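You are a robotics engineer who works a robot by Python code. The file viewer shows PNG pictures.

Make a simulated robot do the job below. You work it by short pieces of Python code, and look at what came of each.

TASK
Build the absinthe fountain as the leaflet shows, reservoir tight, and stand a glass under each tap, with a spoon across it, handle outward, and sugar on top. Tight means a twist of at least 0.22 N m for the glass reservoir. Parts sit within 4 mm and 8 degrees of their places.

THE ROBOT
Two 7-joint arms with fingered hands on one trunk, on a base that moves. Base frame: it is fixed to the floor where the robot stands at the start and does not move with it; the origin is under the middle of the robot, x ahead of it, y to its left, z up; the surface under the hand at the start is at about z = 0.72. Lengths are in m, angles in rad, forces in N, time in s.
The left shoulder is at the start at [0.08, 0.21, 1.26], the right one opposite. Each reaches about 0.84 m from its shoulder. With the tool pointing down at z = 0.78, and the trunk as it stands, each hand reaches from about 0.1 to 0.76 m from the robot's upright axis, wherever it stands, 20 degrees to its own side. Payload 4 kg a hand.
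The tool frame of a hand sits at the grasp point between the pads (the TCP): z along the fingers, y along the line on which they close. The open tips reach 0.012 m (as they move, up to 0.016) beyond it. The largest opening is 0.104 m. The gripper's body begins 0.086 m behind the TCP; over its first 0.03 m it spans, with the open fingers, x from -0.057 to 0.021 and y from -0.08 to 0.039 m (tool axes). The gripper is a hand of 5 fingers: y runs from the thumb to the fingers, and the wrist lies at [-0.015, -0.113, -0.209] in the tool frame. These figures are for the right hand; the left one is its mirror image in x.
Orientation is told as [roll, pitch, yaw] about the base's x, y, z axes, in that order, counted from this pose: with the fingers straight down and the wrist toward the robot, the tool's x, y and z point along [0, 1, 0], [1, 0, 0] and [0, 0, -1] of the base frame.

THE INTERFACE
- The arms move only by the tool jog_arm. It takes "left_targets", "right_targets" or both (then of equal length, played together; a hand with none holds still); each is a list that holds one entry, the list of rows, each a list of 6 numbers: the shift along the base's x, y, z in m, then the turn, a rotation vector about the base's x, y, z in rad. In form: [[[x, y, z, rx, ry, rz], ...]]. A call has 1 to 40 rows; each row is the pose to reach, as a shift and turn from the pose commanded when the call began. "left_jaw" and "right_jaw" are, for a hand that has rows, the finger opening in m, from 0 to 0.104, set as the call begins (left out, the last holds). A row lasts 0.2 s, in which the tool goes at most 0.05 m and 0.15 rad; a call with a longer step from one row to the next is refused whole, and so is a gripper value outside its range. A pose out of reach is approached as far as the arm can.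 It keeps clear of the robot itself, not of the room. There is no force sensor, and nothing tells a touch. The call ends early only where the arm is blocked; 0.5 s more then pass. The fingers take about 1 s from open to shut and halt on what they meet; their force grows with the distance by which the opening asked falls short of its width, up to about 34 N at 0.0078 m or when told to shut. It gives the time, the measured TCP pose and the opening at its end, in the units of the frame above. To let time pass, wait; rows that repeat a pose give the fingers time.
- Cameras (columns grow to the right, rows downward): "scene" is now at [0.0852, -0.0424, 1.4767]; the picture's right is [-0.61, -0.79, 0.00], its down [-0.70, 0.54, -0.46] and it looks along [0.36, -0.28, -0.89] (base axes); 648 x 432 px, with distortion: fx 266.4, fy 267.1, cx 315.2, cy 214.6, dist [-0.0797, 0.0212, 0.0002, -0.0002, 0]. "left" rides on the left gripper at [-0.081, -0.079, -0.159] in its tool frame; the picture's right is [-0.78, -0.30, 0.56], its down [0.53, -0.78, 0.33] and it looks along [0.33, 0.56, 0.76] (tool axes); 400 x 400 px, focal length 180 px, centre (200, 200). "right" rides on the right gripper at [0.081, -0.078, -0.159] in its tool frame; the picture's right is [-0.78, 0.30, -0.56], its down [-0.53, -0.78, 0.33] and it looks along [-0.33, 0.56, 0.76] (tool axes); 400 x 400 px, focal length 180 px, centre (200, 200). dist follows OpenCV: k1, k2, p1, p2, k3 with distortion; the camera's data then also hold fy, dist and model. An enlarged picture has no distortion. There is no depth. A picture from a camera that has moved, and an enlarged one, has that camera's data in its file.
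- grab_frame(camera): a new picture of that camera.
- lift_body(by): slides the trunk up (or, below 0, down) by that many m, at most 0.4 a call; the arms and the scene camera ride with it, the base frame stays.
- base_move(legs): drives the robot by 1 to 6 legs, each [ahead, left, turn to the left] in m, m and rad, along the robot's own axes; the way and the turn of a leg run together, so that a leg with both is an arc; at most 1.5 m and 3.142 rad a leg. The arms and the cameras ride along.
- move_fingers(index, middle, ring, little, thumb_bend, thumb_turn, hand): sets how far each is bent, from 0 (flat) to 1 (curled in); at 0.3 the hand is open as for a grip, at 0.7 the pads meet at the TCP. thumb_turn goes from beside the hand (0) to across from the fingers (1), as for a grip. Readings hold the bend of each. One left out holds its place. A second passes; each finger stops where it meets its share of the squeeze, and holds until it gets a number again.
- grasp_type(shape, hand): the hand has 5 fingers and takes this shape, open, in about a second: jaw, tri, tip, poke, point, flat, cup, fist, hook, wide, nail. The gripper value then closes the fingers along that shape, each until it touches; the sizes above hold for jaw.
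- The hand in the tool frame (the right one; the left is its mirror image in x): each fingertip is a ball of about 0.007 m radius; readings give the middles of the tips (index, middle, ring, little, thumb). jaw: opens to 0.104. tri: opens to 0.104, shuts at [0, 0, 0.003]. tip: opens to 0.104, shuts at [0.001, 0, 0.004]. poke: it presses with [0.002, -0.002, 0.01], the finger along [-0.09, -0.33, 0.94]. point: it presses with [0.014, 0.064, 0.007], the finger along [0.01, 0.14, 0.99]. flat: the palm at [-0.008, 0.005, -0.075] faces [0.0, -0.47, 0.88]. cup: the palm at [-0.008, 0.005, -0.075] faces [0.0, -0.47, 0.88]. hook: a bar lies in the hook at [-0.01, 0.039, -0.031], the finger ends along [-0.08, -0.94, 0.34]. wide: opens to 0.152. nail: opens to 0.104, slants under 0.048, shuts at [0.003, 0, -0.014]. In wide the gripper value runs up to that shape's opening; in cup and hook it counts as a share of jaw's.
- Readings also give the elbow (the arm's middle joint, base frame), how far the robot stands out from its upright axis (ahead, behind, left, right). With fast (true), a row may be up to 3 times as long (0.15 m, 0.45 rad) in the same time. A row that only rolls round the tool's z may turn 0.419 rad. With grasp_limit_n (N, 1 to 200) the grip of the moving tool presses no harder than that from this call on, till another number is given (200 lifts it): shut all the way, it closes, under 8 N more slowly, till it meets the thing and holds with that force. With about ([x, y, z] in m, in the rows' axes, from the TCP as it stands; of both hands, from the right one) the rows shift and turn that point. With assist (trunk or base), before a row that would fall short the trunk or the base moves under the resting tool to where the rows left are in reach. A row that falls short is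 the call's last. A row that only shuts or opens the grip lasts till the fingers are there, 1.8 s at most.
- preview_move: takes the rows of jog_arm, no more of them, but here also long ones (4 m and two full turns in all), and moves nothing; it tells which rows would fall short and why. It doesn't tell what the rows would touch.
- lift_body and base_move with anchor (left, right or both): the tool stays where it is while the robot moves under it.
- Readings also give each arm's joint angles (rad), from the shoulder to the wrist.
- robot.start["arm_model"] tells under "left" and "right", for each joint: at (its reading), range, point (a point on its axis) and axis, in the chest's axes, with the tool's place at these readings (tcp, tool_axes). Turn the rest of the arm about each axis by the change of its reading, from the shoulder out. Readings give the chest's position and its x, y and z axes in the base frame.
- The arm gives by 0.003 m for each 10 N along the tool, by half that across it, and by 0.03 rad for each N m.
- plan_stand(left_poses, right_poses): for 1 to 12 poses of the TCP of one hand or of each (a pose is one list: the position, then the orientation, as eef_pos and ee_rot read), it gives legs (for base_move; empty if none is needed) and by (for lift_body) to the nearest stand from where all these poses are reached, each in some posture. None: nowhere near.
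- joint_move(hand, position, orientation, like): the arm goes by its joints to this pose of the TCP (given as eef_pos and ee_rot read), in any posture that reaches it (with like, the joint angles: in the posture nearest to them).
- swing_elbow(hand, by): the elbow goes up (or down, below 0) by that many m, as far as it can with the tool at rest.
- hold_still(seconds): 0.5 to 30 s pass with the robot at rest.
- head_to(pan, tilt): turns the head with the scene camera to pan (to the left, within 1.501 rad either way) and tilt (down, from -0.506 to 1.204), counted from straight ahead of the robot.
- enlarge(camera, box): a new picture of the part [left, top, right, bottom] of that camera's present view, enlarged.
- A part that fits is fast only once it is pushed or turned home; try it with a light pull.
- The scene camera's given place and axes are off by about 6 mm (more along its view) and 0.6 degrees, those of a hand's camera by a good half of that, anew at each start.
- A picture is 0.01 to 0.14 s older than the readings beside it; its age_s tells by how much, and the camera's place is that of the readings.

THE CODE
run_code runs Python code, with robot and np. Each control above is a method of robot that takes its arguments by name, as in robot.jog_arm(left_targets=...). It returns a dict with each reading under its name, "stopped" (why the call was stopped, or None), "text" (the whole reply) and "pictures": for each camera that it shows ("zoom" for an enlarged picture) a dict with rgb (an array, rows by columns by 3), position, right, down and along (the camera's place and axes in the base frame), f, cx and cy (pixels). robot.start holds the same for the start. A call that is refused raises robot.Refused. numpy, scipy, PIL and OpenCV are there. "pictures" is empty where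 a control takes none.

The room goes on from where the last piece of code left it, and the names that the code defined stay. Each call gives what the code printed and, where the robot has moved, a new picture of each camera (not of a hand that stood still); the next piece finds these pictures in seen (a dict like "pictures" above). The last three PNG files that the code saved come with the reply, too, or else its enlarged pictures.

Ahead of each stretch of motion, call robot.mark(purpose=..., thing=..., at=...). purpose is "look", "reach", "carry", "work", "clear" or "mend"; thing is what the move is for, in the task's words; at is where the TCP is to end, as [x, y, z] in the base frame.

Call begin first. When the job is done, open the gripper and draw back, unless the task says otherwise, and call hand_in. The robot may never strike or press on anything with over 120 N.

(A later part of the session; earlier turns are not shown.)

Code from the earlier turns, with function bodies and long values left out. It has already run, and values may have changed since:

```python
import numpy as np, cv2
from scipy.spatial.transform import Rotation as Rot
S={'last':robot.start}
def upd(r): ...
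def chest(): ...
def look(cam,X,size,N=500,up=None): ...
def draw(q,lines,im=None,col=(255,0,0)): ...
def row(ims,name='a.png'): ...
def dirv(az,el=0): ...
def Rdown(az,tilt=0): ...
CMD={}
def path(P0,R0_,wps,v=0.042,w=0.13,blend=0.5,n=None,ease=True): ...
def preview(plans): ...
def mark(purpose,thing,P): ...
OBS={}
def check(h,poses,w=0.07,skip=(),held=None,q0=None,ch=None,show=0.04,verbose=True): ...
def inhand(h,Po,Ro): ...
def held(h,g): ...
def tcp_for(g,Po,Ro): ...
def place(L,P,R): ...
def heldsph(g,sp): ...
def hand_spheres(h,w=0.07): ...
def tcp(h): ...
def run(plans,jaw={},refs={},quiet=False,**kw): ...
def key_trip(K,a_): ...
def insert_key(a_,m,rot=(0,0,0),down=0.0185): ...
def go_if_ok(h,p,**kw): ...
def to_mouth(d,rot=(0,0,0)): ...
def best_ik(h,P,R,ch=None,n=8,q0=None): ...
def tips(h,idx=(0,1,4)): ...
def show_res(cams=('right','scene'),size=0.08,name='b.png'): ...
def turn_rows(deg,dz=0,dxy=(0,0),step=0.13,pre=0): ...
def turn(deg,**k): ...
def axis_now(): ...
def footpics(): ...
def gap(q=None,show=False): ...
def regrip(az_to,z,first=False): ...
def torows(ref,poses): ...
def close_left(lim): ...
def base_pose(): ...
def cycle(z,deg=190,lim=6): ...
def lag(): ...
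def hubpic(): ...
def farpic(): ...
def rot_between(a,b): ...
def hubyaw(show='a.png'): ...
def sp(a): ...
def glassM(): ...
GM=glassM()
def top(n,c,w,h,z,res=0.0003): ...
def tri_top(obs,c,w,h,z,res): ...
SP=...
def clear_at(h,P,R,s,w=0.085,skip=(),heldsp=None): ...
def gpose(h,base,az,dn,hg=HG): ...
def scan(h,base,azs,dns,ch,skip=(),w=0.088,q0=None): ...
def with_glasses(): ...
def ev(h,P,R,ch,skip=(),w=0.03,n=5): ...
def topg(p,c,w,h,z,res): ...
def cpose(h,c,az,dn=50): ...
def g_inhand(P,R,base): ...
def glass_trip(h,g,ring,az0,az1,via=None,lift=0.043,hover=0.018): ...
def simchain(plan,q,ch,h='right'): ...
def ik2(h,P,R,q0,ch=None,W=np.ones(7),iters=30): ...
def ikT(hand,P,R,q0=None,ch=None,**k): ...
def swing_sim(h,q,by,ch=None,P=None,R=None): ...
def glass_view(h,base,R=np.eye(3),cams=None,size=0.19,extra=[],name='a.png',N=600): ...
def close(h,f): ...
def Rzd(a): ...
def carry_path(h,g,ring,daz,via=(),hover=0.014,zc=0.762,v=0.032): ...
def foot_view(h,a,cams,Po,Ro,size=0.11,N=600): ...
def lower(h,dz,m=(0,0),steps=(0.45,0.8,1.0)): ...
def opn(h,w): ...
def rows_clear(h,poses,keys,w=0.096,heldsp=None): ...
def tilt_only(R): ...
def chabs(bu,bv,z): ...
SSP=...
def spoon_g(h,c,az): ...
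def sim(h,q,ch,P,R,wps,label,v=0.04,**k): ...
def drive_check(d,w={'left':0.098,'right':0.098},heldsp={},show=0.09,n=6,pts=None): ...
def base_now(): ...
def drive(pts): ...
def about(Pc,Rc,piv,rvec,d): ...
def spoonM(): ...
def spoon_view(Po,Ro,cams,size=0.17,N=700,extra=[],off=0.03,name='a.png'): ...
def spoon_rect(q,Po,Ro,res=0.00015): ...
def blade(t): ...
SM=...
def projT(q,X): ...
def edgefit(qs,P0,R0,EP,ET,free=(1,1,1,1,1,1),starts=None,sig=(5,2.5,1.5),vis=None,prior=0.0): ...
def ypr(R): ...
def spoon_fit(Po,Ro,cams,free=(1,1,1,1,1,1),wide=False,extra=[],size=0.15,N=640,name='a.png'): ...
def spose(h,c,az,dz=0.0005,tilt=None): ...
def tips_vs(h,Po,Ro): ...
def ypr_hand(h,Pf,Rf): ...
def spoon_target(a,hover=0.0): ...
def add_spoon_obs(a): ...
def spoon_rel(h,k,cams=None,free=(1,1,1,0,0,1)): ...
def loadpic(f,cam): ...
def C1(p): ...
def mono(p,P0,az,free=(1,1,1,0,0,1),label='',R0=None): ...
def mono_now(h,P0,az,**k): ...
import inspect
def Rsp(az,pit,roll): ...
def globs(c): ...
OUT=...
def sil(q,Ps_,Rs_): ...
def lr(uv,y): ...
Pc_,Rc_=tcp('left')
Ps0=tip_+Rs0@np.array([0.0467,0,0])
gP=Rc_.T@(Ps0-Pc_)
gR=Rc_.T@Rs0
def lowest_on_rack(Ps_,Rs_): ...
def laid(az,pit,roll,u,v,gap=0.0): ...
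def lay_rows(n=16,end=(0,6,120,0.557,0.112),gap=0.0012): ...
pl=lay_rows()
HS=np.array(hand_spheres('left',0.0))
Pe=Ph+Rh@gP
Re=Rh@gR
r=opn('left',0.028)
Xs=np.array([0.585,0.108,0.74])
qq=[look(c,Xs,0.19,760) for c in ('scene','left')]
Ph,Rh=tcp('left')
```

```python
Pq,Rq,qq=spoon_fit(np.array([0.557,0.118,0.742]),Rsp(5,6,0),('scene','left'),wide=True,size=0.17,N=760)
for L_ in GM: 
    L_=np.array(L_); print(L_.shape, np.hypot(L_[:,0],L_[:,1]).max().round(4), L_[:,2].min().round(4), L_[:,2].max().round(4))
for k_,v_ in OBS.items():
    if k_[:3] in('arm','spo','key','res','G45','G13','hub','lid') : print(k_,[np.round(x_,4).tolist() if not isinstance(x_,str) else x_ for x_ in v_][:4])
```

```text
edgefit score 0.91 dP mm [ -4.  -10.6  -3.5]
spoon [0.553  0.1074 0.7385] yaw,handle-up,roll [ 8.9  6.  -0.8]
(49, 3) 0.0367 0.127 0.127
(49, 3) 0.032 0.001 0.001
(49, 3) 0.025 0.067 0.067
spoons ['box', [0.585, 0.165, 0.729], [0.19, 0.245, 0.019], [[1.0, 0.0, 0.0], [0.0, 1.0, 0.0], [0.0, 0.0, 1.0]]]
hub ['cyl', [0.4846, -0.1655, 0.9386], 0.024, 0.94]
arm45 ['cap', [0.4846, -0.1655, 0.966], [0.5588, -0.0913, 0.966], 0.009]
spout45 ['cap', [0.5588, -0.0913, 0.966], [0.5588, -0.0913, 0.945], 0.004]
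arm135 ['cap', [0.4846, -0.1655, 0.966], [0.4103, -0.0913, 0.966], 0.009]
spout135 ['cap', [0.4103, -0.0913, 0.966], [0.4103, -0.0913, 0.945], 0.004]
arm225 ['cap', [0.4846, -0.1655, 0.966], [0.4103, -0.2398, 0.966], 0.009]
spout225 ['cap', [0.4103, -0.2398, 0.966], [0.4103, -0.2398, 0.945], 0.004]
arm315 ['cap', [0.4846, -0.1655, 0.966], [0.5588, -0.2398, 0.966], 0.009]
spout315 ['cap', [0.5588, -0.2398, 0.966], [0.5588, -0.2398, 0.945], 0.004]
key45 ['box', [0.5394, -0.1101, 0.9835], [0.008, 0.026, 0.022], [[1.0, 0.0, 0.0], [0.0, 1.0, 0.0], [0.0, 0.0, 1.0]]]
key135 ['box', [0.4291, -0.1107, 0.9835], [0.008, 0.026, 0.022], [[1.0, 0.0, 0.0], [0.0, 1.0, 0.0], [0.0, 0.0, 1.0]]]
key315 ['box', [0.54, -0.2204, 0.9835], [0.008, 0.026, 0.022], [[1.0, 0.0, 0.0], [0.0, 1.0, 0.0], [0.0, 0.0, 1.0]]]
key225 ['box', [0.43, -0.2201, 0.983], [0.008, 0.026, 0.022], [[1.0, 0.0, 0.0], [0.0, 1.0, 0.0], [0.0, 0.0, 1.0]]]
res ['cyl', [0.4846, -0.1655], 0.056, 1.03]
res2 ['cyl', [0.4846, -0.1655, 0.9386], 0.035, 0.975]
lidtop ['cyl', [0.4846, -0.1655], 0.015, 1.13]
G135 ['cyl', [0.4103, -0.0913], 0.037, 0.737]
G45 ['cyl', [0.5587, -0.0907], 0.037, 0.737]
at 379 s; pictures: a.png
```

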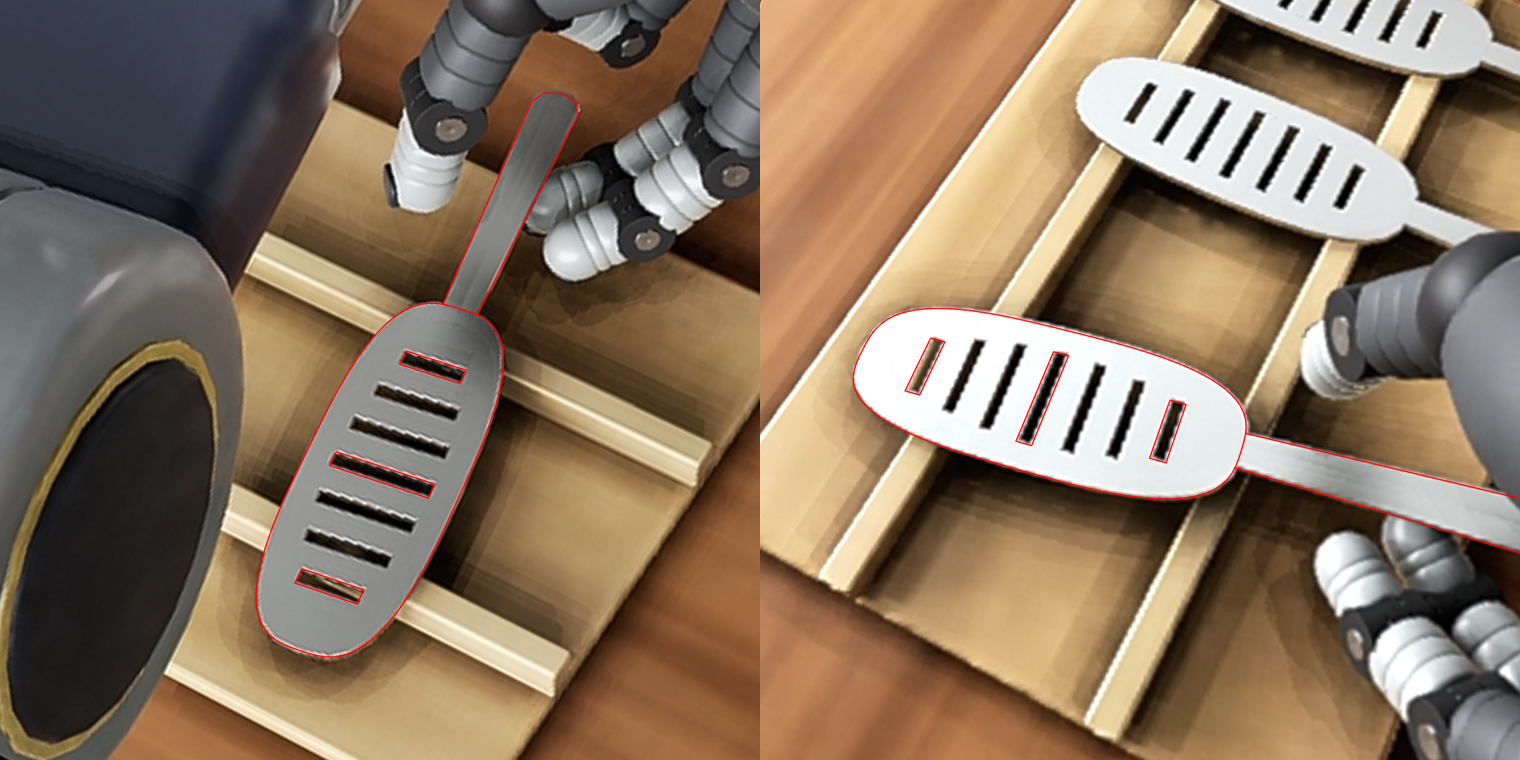

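```python
XG=0.013; BETA=22
def bpose(h,c,az,dz=0.0,beta=None,xg=None,tipz=0.006):
    """c = spoon top centre; fingertip centres dz above the blade's mid-plane"""
    be=np.radians(BETA if beta is None else beta)
    R_=Rot.from_rotvec(be*dirv(az+90)).as_matrix()@Rdown(az+(-90 if h=='left' else 90))
    Tp=np.array(c)+(XG if xg is None else xg)*dirv(az)+[0,0,-0.00125+dz]
    return Tp-R_@np.array([0,0,tipz]),R_
cs=np.array([0.553,0.1074,0.736])
Pb,Rb=bpose('left',cs,8.9); print(Pb.round(4),Rb.round(2))
Pn_,Rn_=tcp('left')
for be in (18,22,26):
    Pb,Rb=bpose('left',cs,8.9,beta=be)
    p=path(Pn_,Rn_,[(Pn_+[0,-0.012,0],None),(Pb+[0.02,0,0.045],Rb),(Pb,Rb)],v=0.02)
    check('left',p,w=0.045,skip=('spoons',),show=0.02)
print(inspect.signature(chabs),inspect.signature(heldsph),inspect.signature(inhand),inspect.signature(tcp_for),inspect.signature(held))
qL_=np.array(S['last']['left_joint angles'])
for h,a in (('left',135),('right',225),('right',315)):
  for be in (18,22,26):
    c_,_=spoon_target(a); Pb,Rb=bpose(h,c_,a,beta=be)
    HS=np.array(hand_spheres(h,0.04)); A_=Pb+HS[:,:3]@Rb.T
    def segd(A_,a0,a1):
        a0=np.array(a0);a1=np.array(a1); t=np.clip((A_-a0)@(a1-a0)/((a1-a0)@(a1-a0)),0,1); return np.linalg.norm(A_-a0-t[:,None]*(a1-a0),axis=1)
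    d1=min((segd(A_,*OBS[k][1:3])-OBS[k][3]-HS[:,3]).min() for k in OBS if k[:3] in('arm','spo') and OBS[k][0]=='cap')
    d2=(np.hypot(A_[:,0]-0.4846,A_[:,1]+0.1655)-0.056-HS[:,3])[A_[:,2]>0.99].min()
    print(h,a,be,'tap clr %.3f res clr %.3f'%(d1,d2))
```

```text
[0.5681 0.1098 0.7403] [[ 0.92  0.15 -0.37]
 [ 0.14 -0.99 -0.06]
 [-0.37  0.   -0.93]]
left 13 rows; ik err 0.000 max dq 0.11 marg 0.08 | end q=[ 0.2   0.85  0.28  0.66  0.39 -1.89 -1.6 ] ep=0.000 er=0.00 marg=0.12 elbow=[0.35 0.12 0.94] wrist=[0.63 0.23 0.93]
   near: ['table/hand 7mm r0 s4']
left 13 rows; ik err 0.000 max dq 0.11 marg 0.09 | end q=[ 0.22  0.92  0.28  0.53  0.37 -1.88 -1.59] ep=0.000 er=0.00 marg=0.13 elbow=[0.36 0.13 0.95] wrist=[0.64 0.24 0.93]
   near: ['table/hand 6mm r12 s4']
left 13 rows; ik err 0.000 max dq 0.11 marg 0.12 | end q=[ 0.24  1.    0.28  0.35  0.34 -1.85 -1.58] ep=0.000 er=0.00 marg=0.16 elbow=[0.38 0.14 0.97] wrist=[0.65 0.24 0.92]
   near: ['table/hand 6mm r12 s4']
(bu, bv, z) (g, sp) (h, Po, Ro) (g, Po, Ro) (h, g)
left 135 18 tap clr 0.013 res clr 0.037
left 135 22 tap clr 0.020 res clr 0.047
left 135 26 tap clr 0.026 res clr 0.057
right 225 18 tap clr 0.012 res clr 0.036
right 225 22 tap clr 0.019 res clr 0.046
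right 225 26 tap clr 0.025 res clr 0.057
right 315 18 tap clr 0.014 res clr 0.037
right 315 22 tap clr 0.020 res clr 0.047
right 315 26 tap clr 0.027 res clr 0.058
at 379 s; pictures: none, as the robot has not moved
```

```python
Pn_,Rn_=tcp('left'); ft=np.array(S['last']['left_fingertips']); it=Pn_+Rn_@ft[0]
Pb,Rb=bpose('left',cs,6,beta=20)
rvv=Rot.from_matrix(Rb@Rn_.T).as_rotvec(); print(np.degrees(np.linalg.norm(rvv)))
pl=[]
for s in (0.06,0.17,0.3,0.44,0.58,0.72,0.85,0.95,1.0):
    Rr=Rot.from_rotvec(rvv*s).as_matrix()@Rn_; pl.append((it+np.array([0,-0.001*s,0.0022*s])-Rr@ft[0],Rr))
for Ph,Rh in pl: print((Ph+ft[[0,1,4]]@Rh.T).round(4).tolist())
check('left',pl,w=0.028,skip=('spoons',),show=0.02)
```

```text
54.163893258029006
[[0.6285, 0.1031, 0.7409], [0.6394, 0.1157, 0.7382], [0.6113, 0.134, 0.7661]]
[[0.6285, 0.103, 0.7412], [0.6403, 0.1146, 0.7376], [0.6133, 0.1369, 0.7636]]
[[0.6285, 0.1029, 0.7415], [0.6412, 0.1131, 0.737], [0.6159, 0.1398, 0.7605]]
[[0.6285, 0.1027, 0.7418], [0.6421, 0.1113, 0.7366], [0.619, 0.1423, 0.7568]]
[[0.6285, 0.1026, 0.7421], [0.6428, 0.1094, 0.7363], [0.6224, 0.1441, 0.753]]
[[0.6285, 0.1024, 0.7424], [0.6434, 0.1074, 0.7362], [0.6259, 0.1452, 0.7491]]
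[[0.6285, 0.1023, 0.7427], [0.6438, 0.1055, 0.7363], [0.6293, 0.1456, 0.7454]]
[[0.6285, 0.1022, 0.7429], [0.644, 0.104, 0.7364], [0.632, 0.1454, 0.7425]]
[[0.6285, 0.1022, 0.743], [0.6441, 0.1032, 0.7366], [0.6333, 0.1452, 0.7411]]
left 9 rows; ik err 0.017 max dq 0.20 marg 0.08 | end q=[ 0.26  1.18  0.39  0.11  0.2  -1.66 -1.7 ] ep=0.017 er=0.07 marg=0.08 elbow=[0.4  0.15 1.02] wrist=[0.68 0.24 0.95]
   near: ['table/hand 10mm r5 s4']
at 379 s; pictures: none, as the robot has not moved
```

```python
for az_,be in ((14,8),(20,12),(14,4)):
    Pb,Rb=bpose('left',cs,az_,beta=be)
    rvv=Rot.from_matrix(Rb@Rn_.T).as_rotvec(); pl=[]
    for s in (0.06,0.17,0.3,0.44,0.58,0.72,0.85,0.95,1.0):
        Rr=Rot.from_rotvec(rvv*s).as_matrix()@Rn_; pl.append((it+np.array([-0.002*s,-0.002*s,0.001*s])-Rr@ft[0],Rr))
    Ph,Rh=pl[-1]; print(az_,be,(Ph+ft[[0,1,4]]@Rh.T).round(4).tolist())
    check('left',pl,w=0.028,skip=('spoons',),show=0.02)
```

```text
14 8 [[0.6265, 0.1012, 0.7418], [0.6427, 0.1046, 0.7388], [0.6254, 0.1445, 0.7419]]
left 9 rows; ik err 0.000 max dq 0.12 marg 0.33 | end q=[ 0.23  0.95  0.28  0.55  0.4  -1.68 -1.64] ep=0.000 er=0.00 marg=0.33 elbow=[0.37 0.13 0.96] wrist=[0.65 0.24 0.95]
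   near: ['table/hand 11mm r3 s4']
20 12 [[0.6265, 0.1012, 0.7418], [0.6421, 0.1062, 0.7376], [0.6209, 0.1442, 0.7412]]
left 9 rows; ik err 0.000 max dq 0.11 marg 0.34 | end q=[ 0.24  0.95  0.31  0.53  0.39 -1.67 -1.54] ep=0.000 er=0.00 marg=0.34 elbow=[0.37 0.13 0.96] wrist=[0.64 0.25 0.95]
   near: ['table/hand 11mm r4 s4']
14 4 [[0.6265, 0.1012, 0.7418], [0.6429, 0.1046, 0.7399], [0.6254, 0.1445, 0.7426]]
left 9 rows; ik err 0.000 max dq 0.13 marg 0.33 | end q=[ 0.21  0.88  0.27  0.68  0.43 -1.68 -1.66] ep=0.000 er=0.00 marg=0.33 elbow=[0.35 0.13 0.94] wrist=[0.63 0.24 0.95]
   near: ['table/hand 12mm r2 s4']
at 379 s; pictures: none, as the robot has not moved
```

```python
Pb,Rb=bpose('left',cs,13,beta=8)
rvv=Rot.from_matrix(Rb@Rn_.T).as_rotvec(); pl=[]
for s in (0.06,0.17,0.3,0.44,0.58,0.72,0.85,0.95,1.0):
    Rr=Rot.from_rotvec(rvv*s).as_matrix()@Rn_; pl.append((it+np.array([-0.002*s,-0.002*s,0.0005*s])-Rr@ft[0],Rr))
mark('mend','spoon',pl[-1][0])
r=run({'left':pl})
Pq,Rq,qq=spoon_fit(np.array([0.553,0.1074,0.7365]),Rsp(6,1,0),('left',),wide=True,size=0.17,N=760,extra=tips('left'),name='b.png')
row([draw(look(c,np.array([0.58,0.11,0.74]),0.18,760),[]) for c in ('scene','left')],'a.png')
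```

```text
t 381.6 left [0.6323 0.1238 0.7441] w 0.0291 err mm [1.6 0.5 0.2] deg [0.  0.1 0.2] q [ 0.23  0.96  0.27  0.53  0.4  -1.68 -1.66]
edgefit score 0.93 dP mm [ 0.3  1.1 -0.2]
spoon [0.5533 0.1085 0.7363] yaw,handle-up,roll [10.7 -0.2  0.3]
at 382 s; pictures: scene, left, b.png, a.png
```

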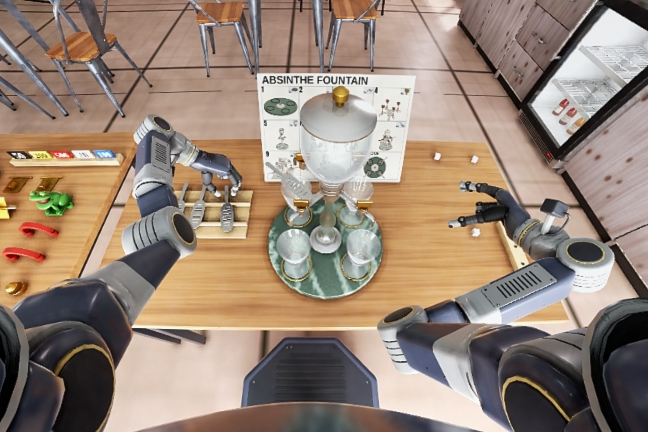

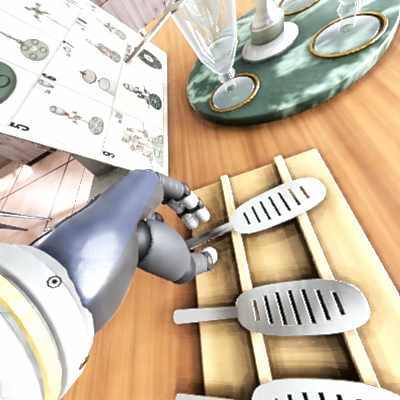

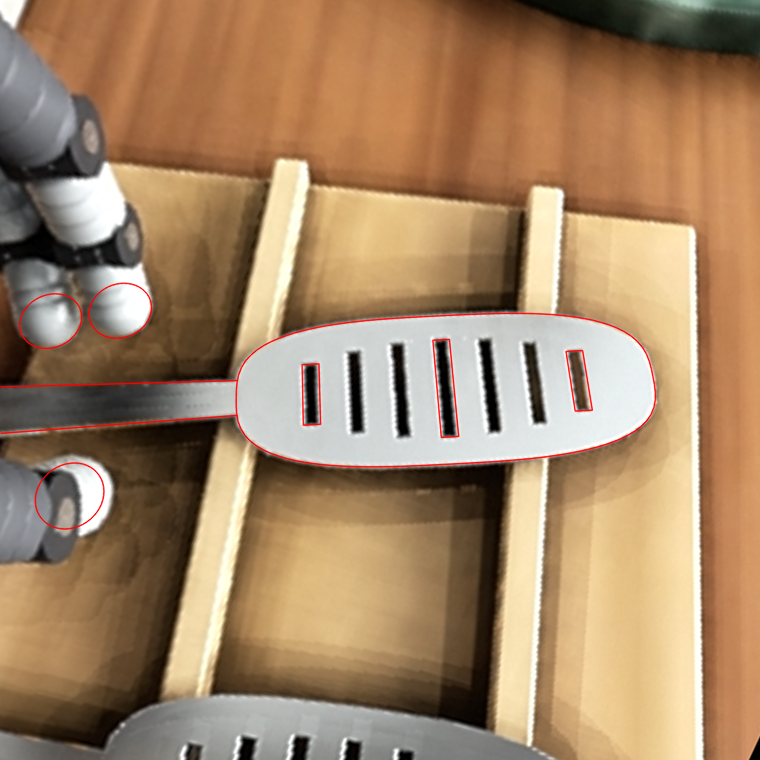

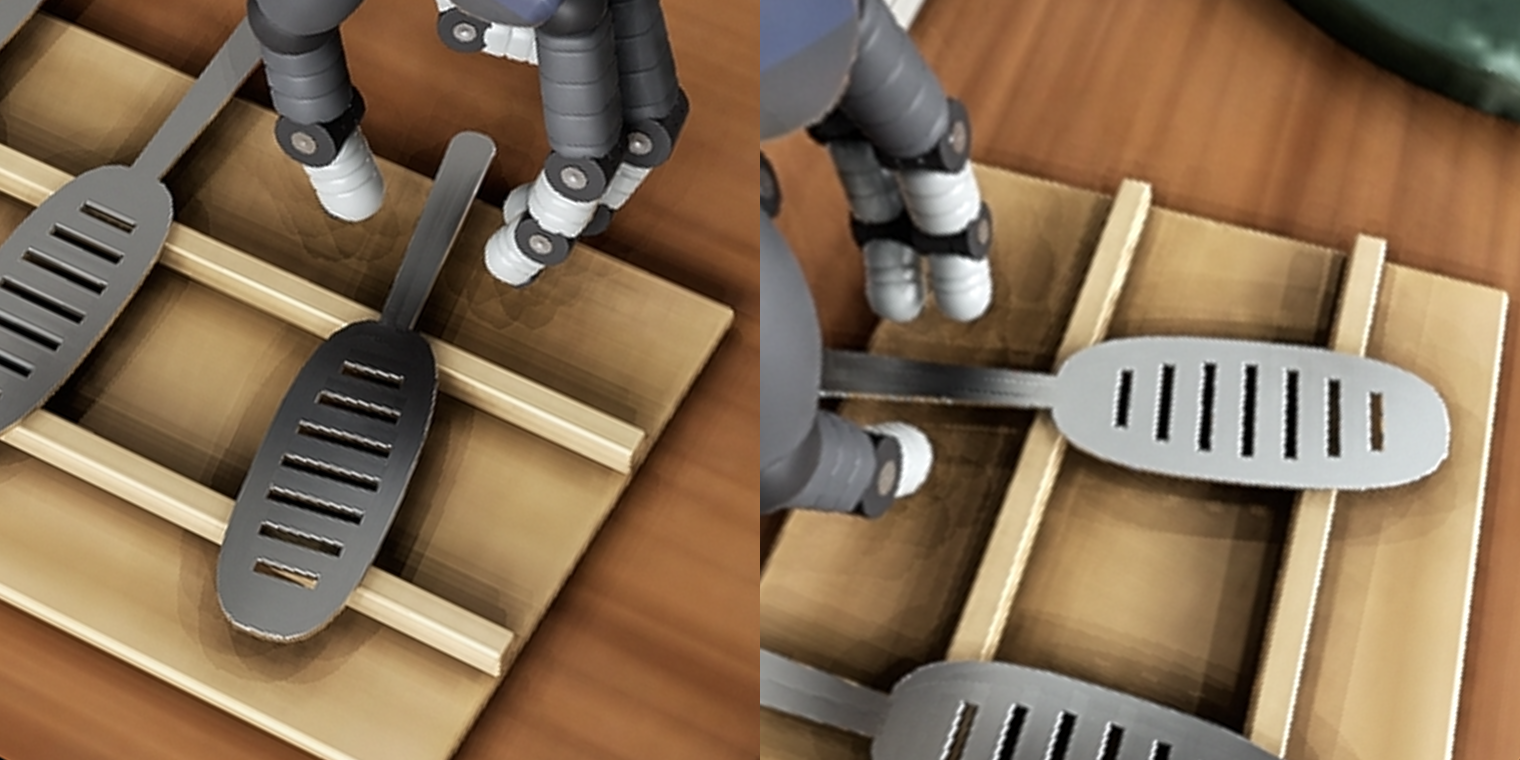

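```python
BETA=20
cs=np.array([0.5533,0.1085,0.736]); azs=10.7
Pb,Rb=bpose('left',cs,azs)
Pn_,Rn_=tcp('left')
pl=path(Pn_,Rn_,[(Pn_+[-0.008,-0.002,0.02],None),(Pb+[0.004,0,0.026],Rb)],v=0.025)
check('left',pl,w=0.03,skip=('spoons',),show=0.015)
mark('reach','spoon',Pb)
r=run({'left':pl})
r=upd(robot.grasp_type(shape='tip',hand='left')); print(np.array(r['left_fingertips']),r['left_width'])
```

```text
left 5 rows; ik err 0.000 max dq 0.08 marg 0.07 | end q=[ 0.21  0.89  0.27  0.67  0.41 -1.94 -1.53] ep=0.000 er=0.00 marg=0.07 elbow=[0.36 0.13 0.95] wrist=[0.64 0.24 0.96]
   near: []
t 383.0 left [0.5725 0.1099 0.7647] w 0.0291 err mm [ 0.4 -1.4 -1.7] deg [ 0.1 -0.2  0.3] q [ 0.21  0.87  0.27  0.7   0.41 -1.94 -1.52]
[[ 0.      0.0575  0.0019]
 [ 0.0095 -0.0047 -0.0434]
 [ 0.0245 -0.0064 -0.0548]
 [ 0.0359 -0.0071 -0.0613]
 [-0.0001 -0.0595  0.0021]] 0.104
at 384 s; pictures: scene, left
```

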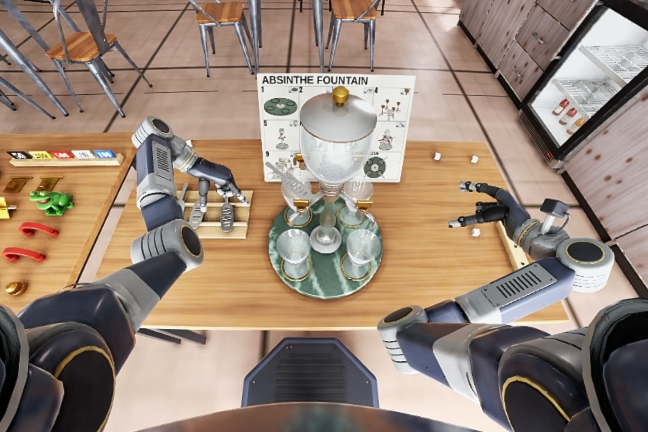

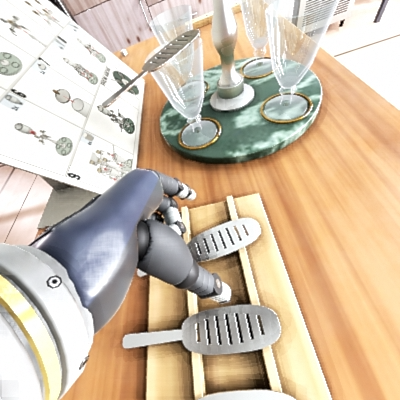

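```python
Pb,Rb=bpose('left',cs,azs,dz=0.006,tipz=0.004)
Pn_,Rn_=CMD['left']
pl=[(Pn_+(Pb-Pn_)*s,Rb) for s in (0.1,0.35,0.65,0.88,1.0)]
r=run({'left':pl},jaw={'left':0.048},refs={'left':CMD['left']})
def tipsT(h):
    Ph,Rh=tcp(h); return Ph+np.array(S['last'][h+'_fingertips'])@Rh.T
def blade_view(h,c,az,cams=None,free=(1,1,1,0,0,1),R_=None):
    Pq,Rq,qq=spoon_fit(np.array(c),Rzd(az) if R_ is None else R_,cams or (h,),free=free,size=0.15,N=700,extra=tips(h,(0,4)),name='b.png')
    t_=(tipsT(h)[[0,4]]-Pq)@Rq; print('tips in spoon axes mm',np.round(t_*1e3,1).tolist(),'mid',np.round(t_.mean(0)*1e3,1))
    return Pq,Rq
print(np.array(r['left_fingertips'])[[0,4]])
Pq,Rq=blade_view('left',cs,azs,cams=('scene','left')); print(tipsT('left')[[0,4]].round(4))
Pq,Rq=blade_view('left',cs,azs)
```

```text
t 385.4 left [0.5674 0.1102 0.7436] w 0.0446 err mm [-0.  -1.  -0.9] deg [ 0.1 -0.2  0.3] q [ 0.21  0.85  0.27  0.67  0.41 -1.9  -1.56]
[[-0.0004  0.0259  0.0041]
 [ 0.0006 -0.0315  0.0024]]
edgefit score 0.69 dP mm [ 0.  -0.5 -0.7]
spoon [0.5533 0.108  0.7353] yaw,handle-up,roll [11.  0.  0.]
tips in spoon axes mm [[12.4, -26.4, 4.6], [13.9, 31.0, 5.9]] mid [13.2  2.3  5.2]
[[0.5706 0.0844 0.7398]
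 [0.5611 0.1411 0.7412]]
edgefit score 0.79 dP mm [ 0.2 -0.2  0.1]
spoon [0.5535 0.1083 0.7361] yaw,handle-up,roll [11.  0.  0.]
tips in spoon axes mm [[12.2, -26.7, 3.7], [13.8, 30.7, 5.1]] mid [13.   2.   4.4]
at 385 s; pictures: scene, left, b.png
```

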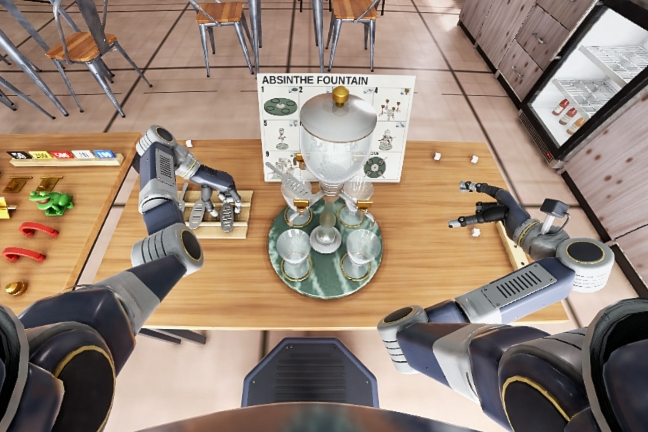

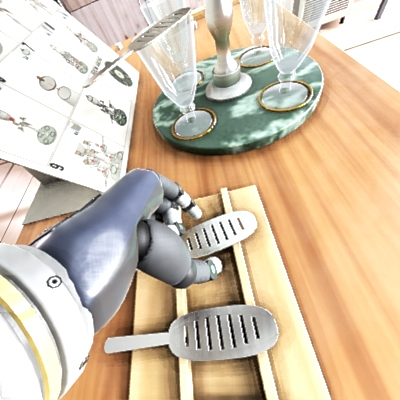

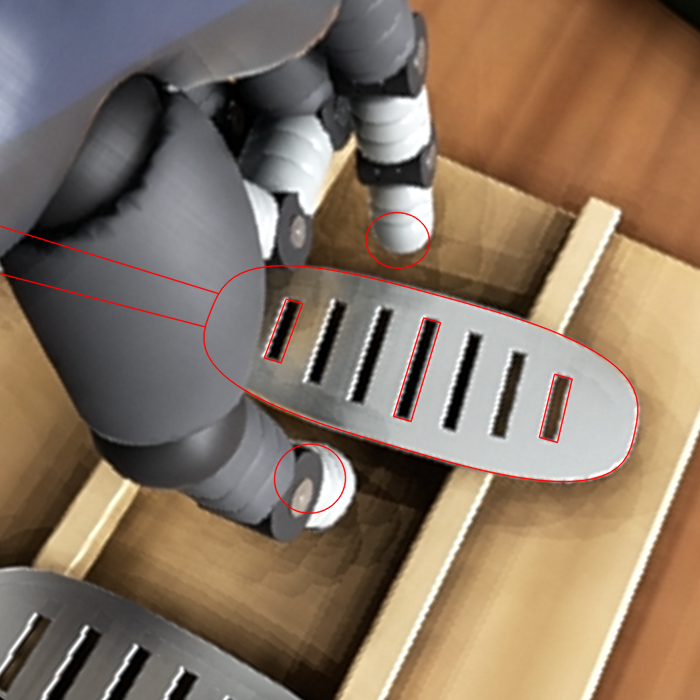

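```python
m_=0.0015*dirv(11)-0.0007*dirv(101)
r=lower('left',0.0054,m_[:2])
Pq,Rq=blade_view('left',[0.5535,0.1083,0.7361],11)
zt=((tipsT('left')[[0,4]]-Pq)@Rq)[:,2].mean()
if -0.003<zt<0.0005:
    r=close('left',9)
    Pq,Rq=blade_view('left',Pq,11,free=(1,1,1,1,1,1))
```

```text
t 386.3 left [0.5683 0.111  0.7384] w 0.0478 err mm [-0.7  0.2 -0.7] deg [ 0.1 -0.2  0.3] q [ 0.22  0.86  0.27  0.64  0.4  -1.88 -1.56]
edgefit score 0.79 dP mm [-0.3  0.9 -0.1]
spoon [0.5532 0.1092 0.736 ] yaw,handle-up,roll [11.  0.  0.]
tips in spoon axes mm [[14.5, -32.6, -1.7], [14.1, 30.9, -0.8]] mid [14.3 -0.9 -1.3]
t 387.8 left [0.5683 0.111  0.7385] w 0.0311 err mm [-0.7  0.2 -0.6] deg [ 0.1 -0.2  0.3] q [ 0.22  0.86  0.27  0.64  0.4  -1.88 -1.56]
[[-0.0005  0.0226  0.0047]
 [ 0.0092 -0.0036 -0.0516]
 [ 0.0001 -0.023   0.0029]]
edgefit score 0.76 dP mm [-0.  -1.6  0.6]
spoon [0.5532 0.1076 0.7366] yaw,handle-up,roll [ 9.4 -0.4 -0.3]
tips in spoon axes mm [[14.0, -21.8, -2.4], [14.0, 23.8, -0.6]] mid [14.   1.  -1.5]
at 388 s; pictures: scene, left, b.png
```

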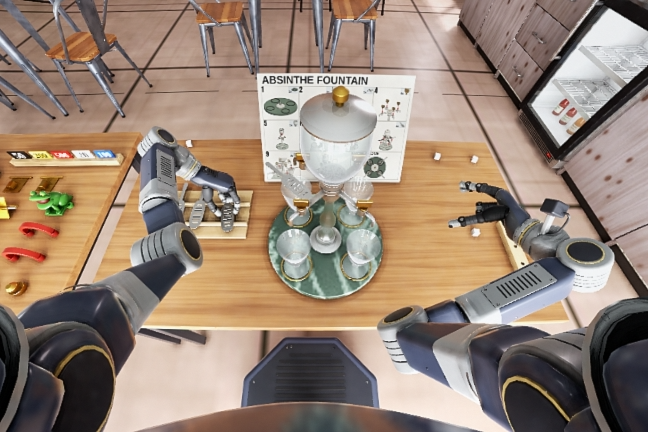

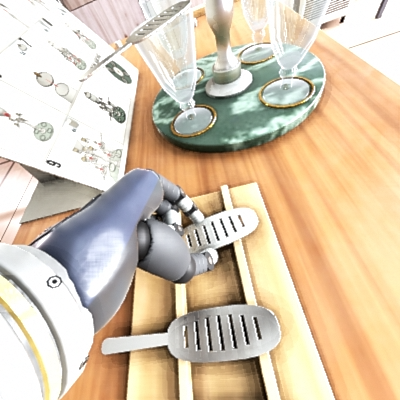

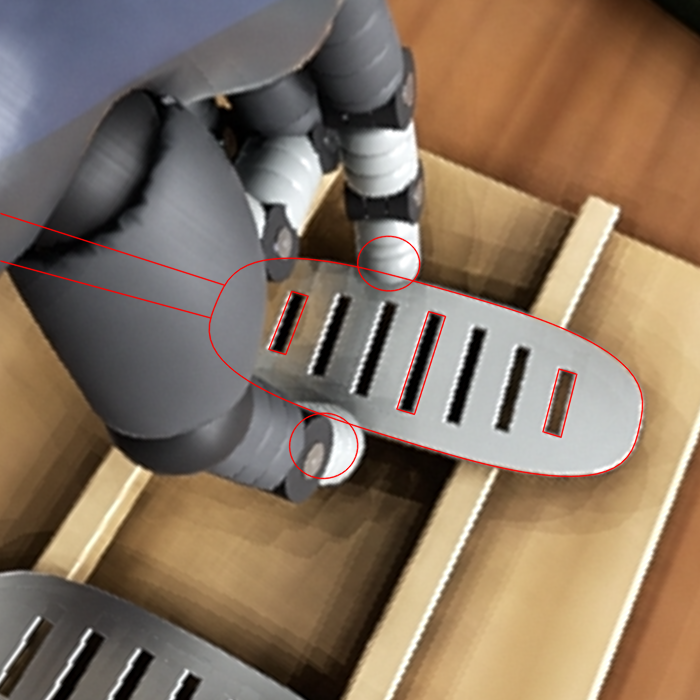

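```python
gS=inhand('left',Pq,Rq)
Pn_,Rn_=CMD['left']
mark('carry','spoon',bpose('left',spoon_target(135)[0],135)[0])
r=run({'left':[(Pn_+[-0.002*s,0,0.024*s],Rn_) for s in (0.15,0.42,0.75,1.0)]},refs={'left':CMD['left']})
Pq,Rq=held('left',gS)
Pq,Rq=blade_view('left',Pq,0,R_=Rq,cams=('left',),free=(1,1,1,1,1,1))
row([draw(look(c,Pq+Rq@np.array([0.02,0,0]),0.18,700),place(SM,Pq,Rq)) for c in ('scene','left')],'a.png')
```

```text
t 388.9 left [0.5653 0.1106 0.7624] w 0.0306 err mm [-1.8 -0.2 -0.7] deg [ 0.2 -0.2  0.4] q [ 0.21  0.85  0.27  0.74  0.42 -1.96 -1.52]
edgefit score 0.71 dP mm [ 0.1 -0.2 -0.4]
spoon [0.5503 0.107  0.7601] yaw,handle-up,roll [ 9.7 -1.8 -1. ]
tips in spoon axes mm [[14.7, -20.9, -1.3], [12.1, 23.6, 0.4]] mid [13.4  1.3 -0.4]
at 389 s; pictures: scene, left, b.png, a.png
```

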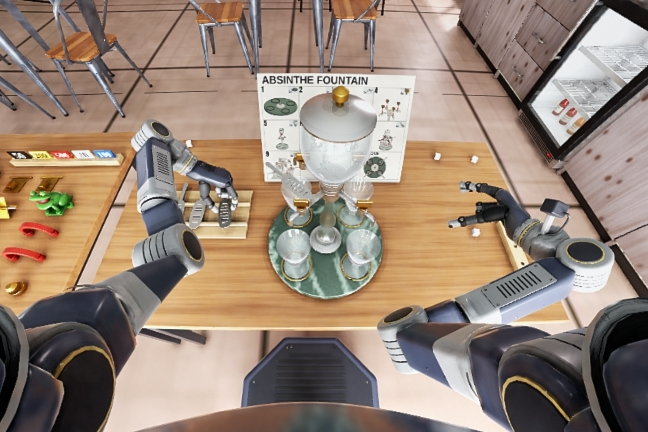

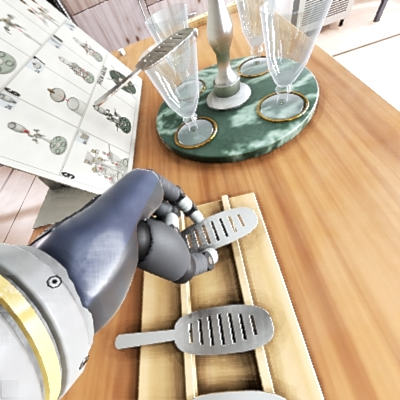

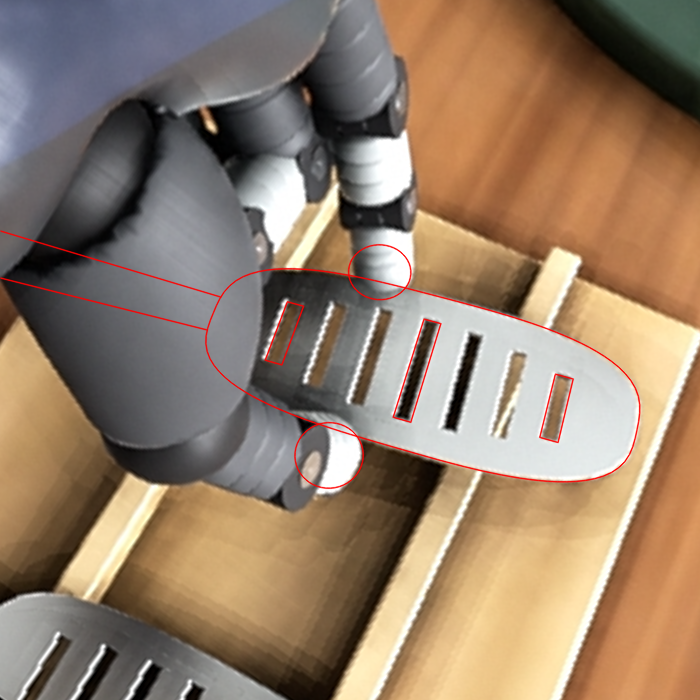

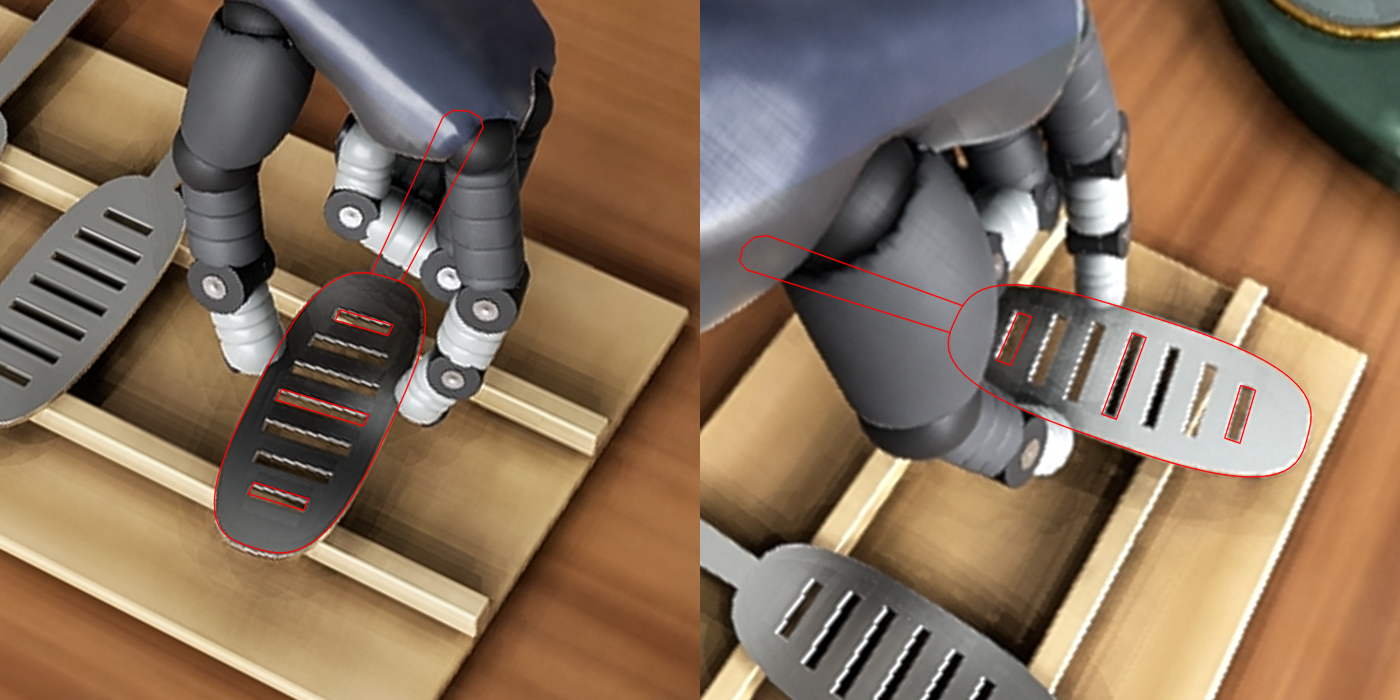

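```python
gS=inhand('left',Pq,Rq)
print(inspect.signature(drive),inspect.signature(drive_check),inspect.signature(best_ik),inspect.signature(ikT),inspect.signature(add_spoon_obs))
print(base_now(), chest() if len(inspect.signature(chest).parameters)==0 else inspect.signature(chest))
qR_=np.array(S['last']['right_joint angles']); qL_=np.array(S['last']['left_joint angles'])
PL_,RL_=tcp('left'); PR_,RR_=tcp('right')
hs=heldsph(gS,SSP)
# left: turn and rise
c135,R135=spoon_target(135,0.012)
Pf_,Rf_=tcp_for(gS,c135,R135)
Pw_,Rw_=tcp_for(gS,np.array([0.47,0.13,0.80]),Rzd(100))
ch0=chabs(0.0565,-0.128,1.15)
o=sim('left',qL_,ch0,PL_,RL_,[(Pw_,Rw_)],'turn',v=0.03,w=0.035,held=hs); print(o)
```

```text
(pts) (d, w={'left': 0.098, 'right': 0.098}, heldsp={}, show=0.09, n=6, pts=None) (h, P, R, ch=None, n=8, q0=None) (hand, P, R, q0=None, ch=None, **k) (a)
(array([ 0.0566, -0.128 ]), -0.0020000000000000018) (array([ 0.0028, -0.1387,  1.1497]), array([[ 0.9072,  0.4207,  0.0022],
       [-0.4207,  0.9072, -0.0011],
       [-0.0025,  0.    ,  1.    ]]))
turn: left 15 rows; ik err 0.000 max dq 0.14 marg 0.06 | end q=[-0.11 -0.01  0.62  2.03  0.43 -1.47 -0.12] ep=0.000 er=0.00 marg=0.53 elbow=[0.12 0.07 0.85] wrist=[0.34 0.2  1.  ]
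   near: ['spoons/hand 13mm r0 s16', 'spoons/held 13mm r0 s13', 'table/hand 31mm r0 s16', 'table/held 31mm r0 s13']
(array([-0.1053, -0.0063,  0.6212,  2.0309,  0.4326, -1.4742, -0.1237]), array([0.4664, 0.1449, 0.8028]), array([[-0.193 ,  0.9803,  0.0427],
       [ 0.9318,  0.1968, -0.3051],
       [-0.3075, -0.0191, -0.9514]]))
at 389 s; pictures: none, as the robot has not moved
```

```python
b0=np.array([0.0566,-0.128])
Pw_,Rw_=tcp_for(gS,np.array([0.49,0.13,0.875]),Rzd(125))
q1,P1,R1=sim('left',qL_,ch0,PL_,RL_,[(PL_+[-0.03,0.005,0.012],Rzd(35)@RL_),(Pw_,Rw_)],'turn',v=0.03,w=0.035,held=hs,show=0.02)
for bu,bv,z in ((-0.11,-0.15,1.15),(-0.11,-0.128,1.15),(-0.11,-0.128,1.25),(-0.08,-0.128,1.15),(-0.11,-0.2,1.15),(-0.14,-0.128,1.15)):
    d=np.r_[np.array([bu,bv])-b0,z-1.15]; ch=chabs(bu,bv,z)
    print('---',bu,bv,z)
    sim('left',q1,ch,P1+d,R1,[(Pf_+0.08*dirv(135)+[0,0,0.004],Rf_),(Pf_,Rf_)],'FL',v=0.03,w=0.035,held=hs,show=0.03)
```

```text
turn: left 18 rows; ik err 0.000 max dq 0.15 marg 0.07 | end q=[-0.26  0.15  0.56  2.22 -0.03 -1.66  0.41] ep=0.000 er=0.00 marg=0.34 elbow=[0.16 0.06 0.85] wrist=[0.35 0.14 1.07]
   near: ['spoons/hand 13mm r0 s16', 'spoons/held 13mm r0 s13']
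--- -0.11 -0.15 1.15
FL: left 10 rows; ik err 0.000 max dq 0.13 marg 0.25 | end q=[-0.68  0.48  0.21  1.77 -0.62 -1.71  1.13] ep=0.000 er=0.00 marg=0.30 elbow=[ 0.06 -0.02  0.88] wrist=[ 0.27 -0.11  1.08]
   near: ['G135/hand 4mm r9 s16', 'G135/held 8mm r9 s2', 'arm135/hand 12mm r9 s20', 'spout135/hand 17mm r9 s20']
--- -0.11 -0.128 1.15
FL: left 11 rows; ik err 0.000 max dq 0.13 marg 0.23 | end q=[-0.71  0.51  0.19  1.72 -0.64 -1.72  1.18] ep=0.000 er=0.00 marg=0.29 elbow=[ 0.06 -0.    0.88] wrist=[ 0.27 -0.11  1.08]
   near: ['G135/hand 4mm r10 s16', 'G135/held 8mm r10 s2', 'arm135/hand 12mm r10 s20', 'spout135/hand 17mm r10 s20']
--- -0.11 -0.128 1.25
FL: left 12 rows; ik err 0.000 max dq 0.15 marg 0.35 | end q=[-0.7   0.33  0.17  1.58 -0.6  -1.47  1.38] ep=0.000 er=0.00 marg=0.54 elbow=[0.03 0.03 0.96] wrist=[ 0.27 -0.11  1.08]
   near: ['G135/hand 4mm r11 s16', 'G135/held 8mm r11 s2', 'arm135/hand 12mm r11 s20', 'spout135/hand 17mm r11 s20']
--- -0.08 -0.128 1.15
FL: left 11 rows; ik err 0.000 max dq 0.14 marg 0.18 | end q=[-0.74  0.44  0.16  1.82 -0.65 -1.78  1.21] ep=0.000 er=0.00 marg=0.23 elbow=[0.08 0.01 0.87] wrist=[ 0.27 -0.11  1.08]
   near: ['G135/hand 4mm r10 s16', 'G135/held 8mm r10 s2', 'arm135/hand 12mm r10 s20', 'spout135/hand 17mm r10 s20']
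--- -0.11 -0.2 1.15
FL: left 8 rows; ik err 0.000 max dq 0.15 marg 0.29 | end q=[-0.6   0.43  0.28  1.85 -0.56 -1.68  1.01] ep=0.000 er=0.00 marg=0.33 elbow=[ 0.05 -0.05  0.87] wrist=[ 0.27 -0.11  1.08]
   near: ['G135/hand 4mm r7 s16', 'G135/held 8mm r7 s2', 'arm135/hand 12mm r7 s20', 'spout135/hand 17mm r7 s20']
--- -0.14 -0.128 1.15
FL: left 11 rows; ik err 0.000 max dq 0.12 marg 0.27 | end q=[-0.68  0.58  0.21  1.62 -0.64 -1.66  1.16] ep=0.000 er=0.00 marg=0.34 elbow=[ 0.05 -0.01  0.89] wrist=[ 0.27 -0.11  1.08]
   near: ['G135/hand 4mm r10 s16', 'G135/held 8mm r10 s2', 'arm135/hand 12mm r10 s20', 'spout135/hand 17mm r10 s20']
at 389 s; pictures: none, as the robot has not moved
```

```python
OBS_keep=dict(OBS)
add_spoon_obs(135)
P2_,R2_=bpose('right',SP['s2'][0],0.2,tipz=0.004); P1_,R1_=bpose('right',SP['s1'][0],0.1,tipz=0.004)
def try_pick(bu,bv,z,Pp,Rp,verbose=True):
    chB_=chabs(-0.12,-0.15,z); dB_=np.r_[np.array([-0.12,-0.15])-b0,z-1.15]
    pre=np.array([-0.12+0.36,-0.15-0.03,0.83+z-1.15])
    import io,contextlib
    with contextlib.redirect_stdout(io.StringIO()):
        q_,Pa_,Ra_=sim('right',qR_,chB_,PR_+dB_,RR_,[(pre,Rdown(75))],'pre',w=0.05)
    d_=np.array([bu+0.12,bv+0.15,0])
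    return sim('right',q_,chabs(bu,bv,z),Pa_+d_,Ra_,[(Pp+[-0.005,0,0.045],Rp),(Pp,Rp)],'pick %s'%((bu,bv,z),),w=0.048,skip=('spoons','table'),show=0.05)
for st in ((0.07,0.15,1.15),(0.05,0.17,1.15),(0.07,0.15,1.2),(0.03,0.2,1.15),(0.07,0.15,1.1),(0.09,0.13,1.15)):
    try_pick(*st,P2_,R2_); try_pick(*st,P1_,R1_)
OBS.clear(); OBS.update(OBS_keep)
```

```text
pick (0.07, 0.15, 1.15): right 8 rows; ik err 0.000 max dq 0.32 marg 0.11 | end q=[-0.38  0.99  0.48  0.42  0.29 -1.58 -1.35] ep=0.000 er=0.00 marg=0.38 elbow=[0.37 0.04 0.97] wrist=[0.66 0.08 0.93]
   near: ['Sh135/arm 13mm r2 s2', 'arm135/arm 45mm r0 s6', 'key135/arm 47mm r0 s0', 'Sh45/arm 47mm r7 s0']
pick (0.07, 0.15, 1.15): right 9 rows; ik err 0.000 max dq 0.34 marg 0.10 | end q=[-0.41  1.13  0.47  0.14  0.29 -1.39 -1.3 ] ep=0.000 er=0.00 marg=0.10 elbow=[0.39 0.05 1.01] wrist=[0.66 0.14 0.93]
   near: ['Sh135/arm 18mm r2 s2', 'arm135/arm 47mm r0 s6', 'key135/arm 49mm r0 s0']
pick (0.05, 0.17, 1.15): right 8 rows; ik err 0.000 max dq 0.36 marg 0.10 | end q=[-0.28  1.09  0.47  0.22  0.26 -1.52 -1.4 ] ep=0.000 er=0.00 marg=0.18 elbow=[0.37 0.04 1.  ] wrist=[0.66 0.08 0.93]
   near: ['Sh135/arm 31mm r2 s2', 'Sh45/arm 47mm r7 s0']
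pick (0.05, 0.17, 1.15): right 9 rows; ik err 0.005 max dq 0.41 marg 0.06 | end q=[-0.35  1.16  0.42  0.09  0.32 -1.38 -1.34] ep=0.005 er=0.02 marg=0.06 elbow=[0.38 0.06 1.01] wrist=[0.65 0.14 0.93]
   near: ['Sh135/arm 38mm r2 s2']
pick (0.07, 0.15, 1.2): right 8 rows; ik err 0.001 max dq 0.38 marg 0.04 | end q=[-0.29  1.07  0.48  0.07  0.27 -1.36 -1.45] ep=0.001 er=0.00 marg=0.04 elbow=[0.39 0.02 1.04] wrist=[0.66 0.08 0.93]
   near: ['Sh135/arm 42mm r3 s1', 'Sh45/arm 47mm r7 s0']
pick (0.07, 0.15, 1.2): right 9 rows; ik err 0.010 max dq 0.47 marg 0.09 | end q=[-0.4   1.06  0.34  0.12  0.43 -1.28 -1.36] ep=0.010 er=0.04 marg=0.09 elbow=[0.38 0.04 1.04] wrist=[0.65 0.14 0.94]
   near: ['Sh135/arm 49mm r3 s1']
pick (0.03, 0.2, 1.15): right 8 rows; ik err 0.004 max dq 0.41 marg 0.07 | end q=[-0.19  1.15  0.43  0.11  0.28 -1.5  -1.46] ep=0.004 er=0.02 marg=0.07 elbow=[0.37 0.05 1.01] wrist=[0.66 0.08 0.93]
   near: ['Sh45/arm 47mm r7 s0']
pick (0.03, 0.2, 1.15): right 9 rows; ik err 0.010 max dq 0.53 marg 0.07 | end q=[-0.29  1.15  0.35  0.11  0.38 -1.41 -1.37] ep=0.010 er=0.04 marg=0.07 elbow=[0.36 0.07 1.01] wrist=[0.64 0.14 0.94]
   near: []
pick (0.07, 0.15, 1.1): right 8 rows; ik err 0.000 max dq 0.29 marg 0.06 | end q=[-0.41  0.99  0.48  0.6   0.3  -1.73 -1.26] ep=0.000 er=0.00 marg=0.28 elbow=[0.36 0.05 0.92] wrist=[0.66 0.08 0.93]
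   near: ['Sh135/arm -13mm r0 s4', 'arm135/arm 28mm r0 s0', 'spout135/arm 33mm r0 s0', 'Sb135/arm 34mm r1 s4', 'key135/arm 39mm r0 s0', 'arm135/hand 41mm r0 s27', 'G135/arm 46mm r1 s4', 'spout135/hand 46mm r0 s27', 'Sh45/arm 47mm r7 s0']
pick (0.07, 0.15, 1.1): right 9 rows; ik err 0.000 max dq 0.29 marg 0.10 | end q=[-0.47  1.09  0.46  0.41  0.3  -1.58 -1.21] ep=0.000 er=0.00 marg=0.38 elbow=[0.37 0.06 0.94] wrist=[0.66 0.14 0.93]
   near: ['Sh135/arm -12mm r0 s4', 'arm135/arm 29mm r0 s0', 'spout135/arm 34mm r0 s0', 'Sb135/arm 40mm r1 s4', 'key135/arm 41mm r0 s0', 'arm135/hand 43mm r0 s27', 'spout135/hand 48mm r0 s27']
pick (0.09, 0.13, 1.15): right 8 rows; ik err 0.000 max dq 0.29 marg 0.13 | end q=[-0.46  0.92  0.49  0.55  0.31 -1.61 -1.29] ep=0.000 er=0.00 marg=0.40 elbow=[0.37 0.03 0.95] wrist=[0.66 0.08 0.93]
   near: ['Sh135/arm -6mm r3 s1', 'arm135/arm 21mm r0 s6', 'spout135/arm 26mm r0 s6', 'key135/arm 31mm r0 s0', 'res/arm 37mm r0 s0', 'Sb135/arm 44mm r2 s2', 'key135/hand 44mm r0 s27', 'Sh45/arm 47mm r7 s0']
pick (0.09, 0.13, 1.15): right 9 rows; ik err 0.000 max dq 0.30 marg 0.15 | end q=[-0.5   1.04  0.47  0.32  0.31 -1.44 -1.24] ep=0.000 er=0.00 marg=0.29 elbow=[0.38 0.05 0.98] wrist=[0.66 0.14 0.93]
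   near: ['Sh135/arm 1mm r2 s2', 'arm135/arm 23mm r0 s6', 'spout135/arm 28mm r0 s6', 'key135/arm 32mm r0 s0', 'res/arm 39mm r0 s0', 'key135/hand 46mm r0 s27', 'Sb135/arm 48mm r1 s4']
at 389 s; pictures: none, as the robot has not moved
```

```python
Pw_,Rw_=tcp_for(gS,np.array([0.50,0.11,0.845]),Rzd(110))
pl=path(PL_,RL_,[(PL_+[-0.03,0.003,0.010],Rzd(35)@RL_),(Pw_,Rw_)],v=0.025,w=0.11)
check('left',pl,w=0.035,held=hs,show=0.03)
mark('carry','spoon',Pf_)
r=go_if_ok('left',pl)
Pq,Rq=held('left',gS)
Pq,Rq=blade_view('left',Pq,0,R_=Rq,cams=('left',),free=(1,1,1,1,1,1))
```

```text
left 18 rows; ik err 0.000 max dq 0.14 marg 0.06 | end q=[-0.23  0.11  0.57  2.12  0.18 -1.56  0.19] ep=0.000 er=0.00 marg=0.44 elbow=[0.15 0.07 0.85] wrist=[0.36 0.16 1.04]
   near: ['spoons/hand 13mm r0 s16', 'spoons/held 13mm r0 s13']
t 393.0 left [0.4952 0.123  0.849 ] w 0.0307 err mm [ 1.3 -1.   1.2] deg [-0.2 -0.2 -0.5] q [-0.25  0.11  0.61  2.12  0.19 -1.57  0.17]
edgefit score 0.62 dP mm [-0.   0.4 -0.3]
spoon [0.5012 0.1094 0.846 ] yaw,handle-up,roll [110.3  -0.3   0.4]
tips in spoon axes mm [[14.0, -20.9, -0.7], [14.0, 23.9, 0.3]] mid [14.   1.5 -0.2]
at 393 s; pictures: scene, left, b.png
```

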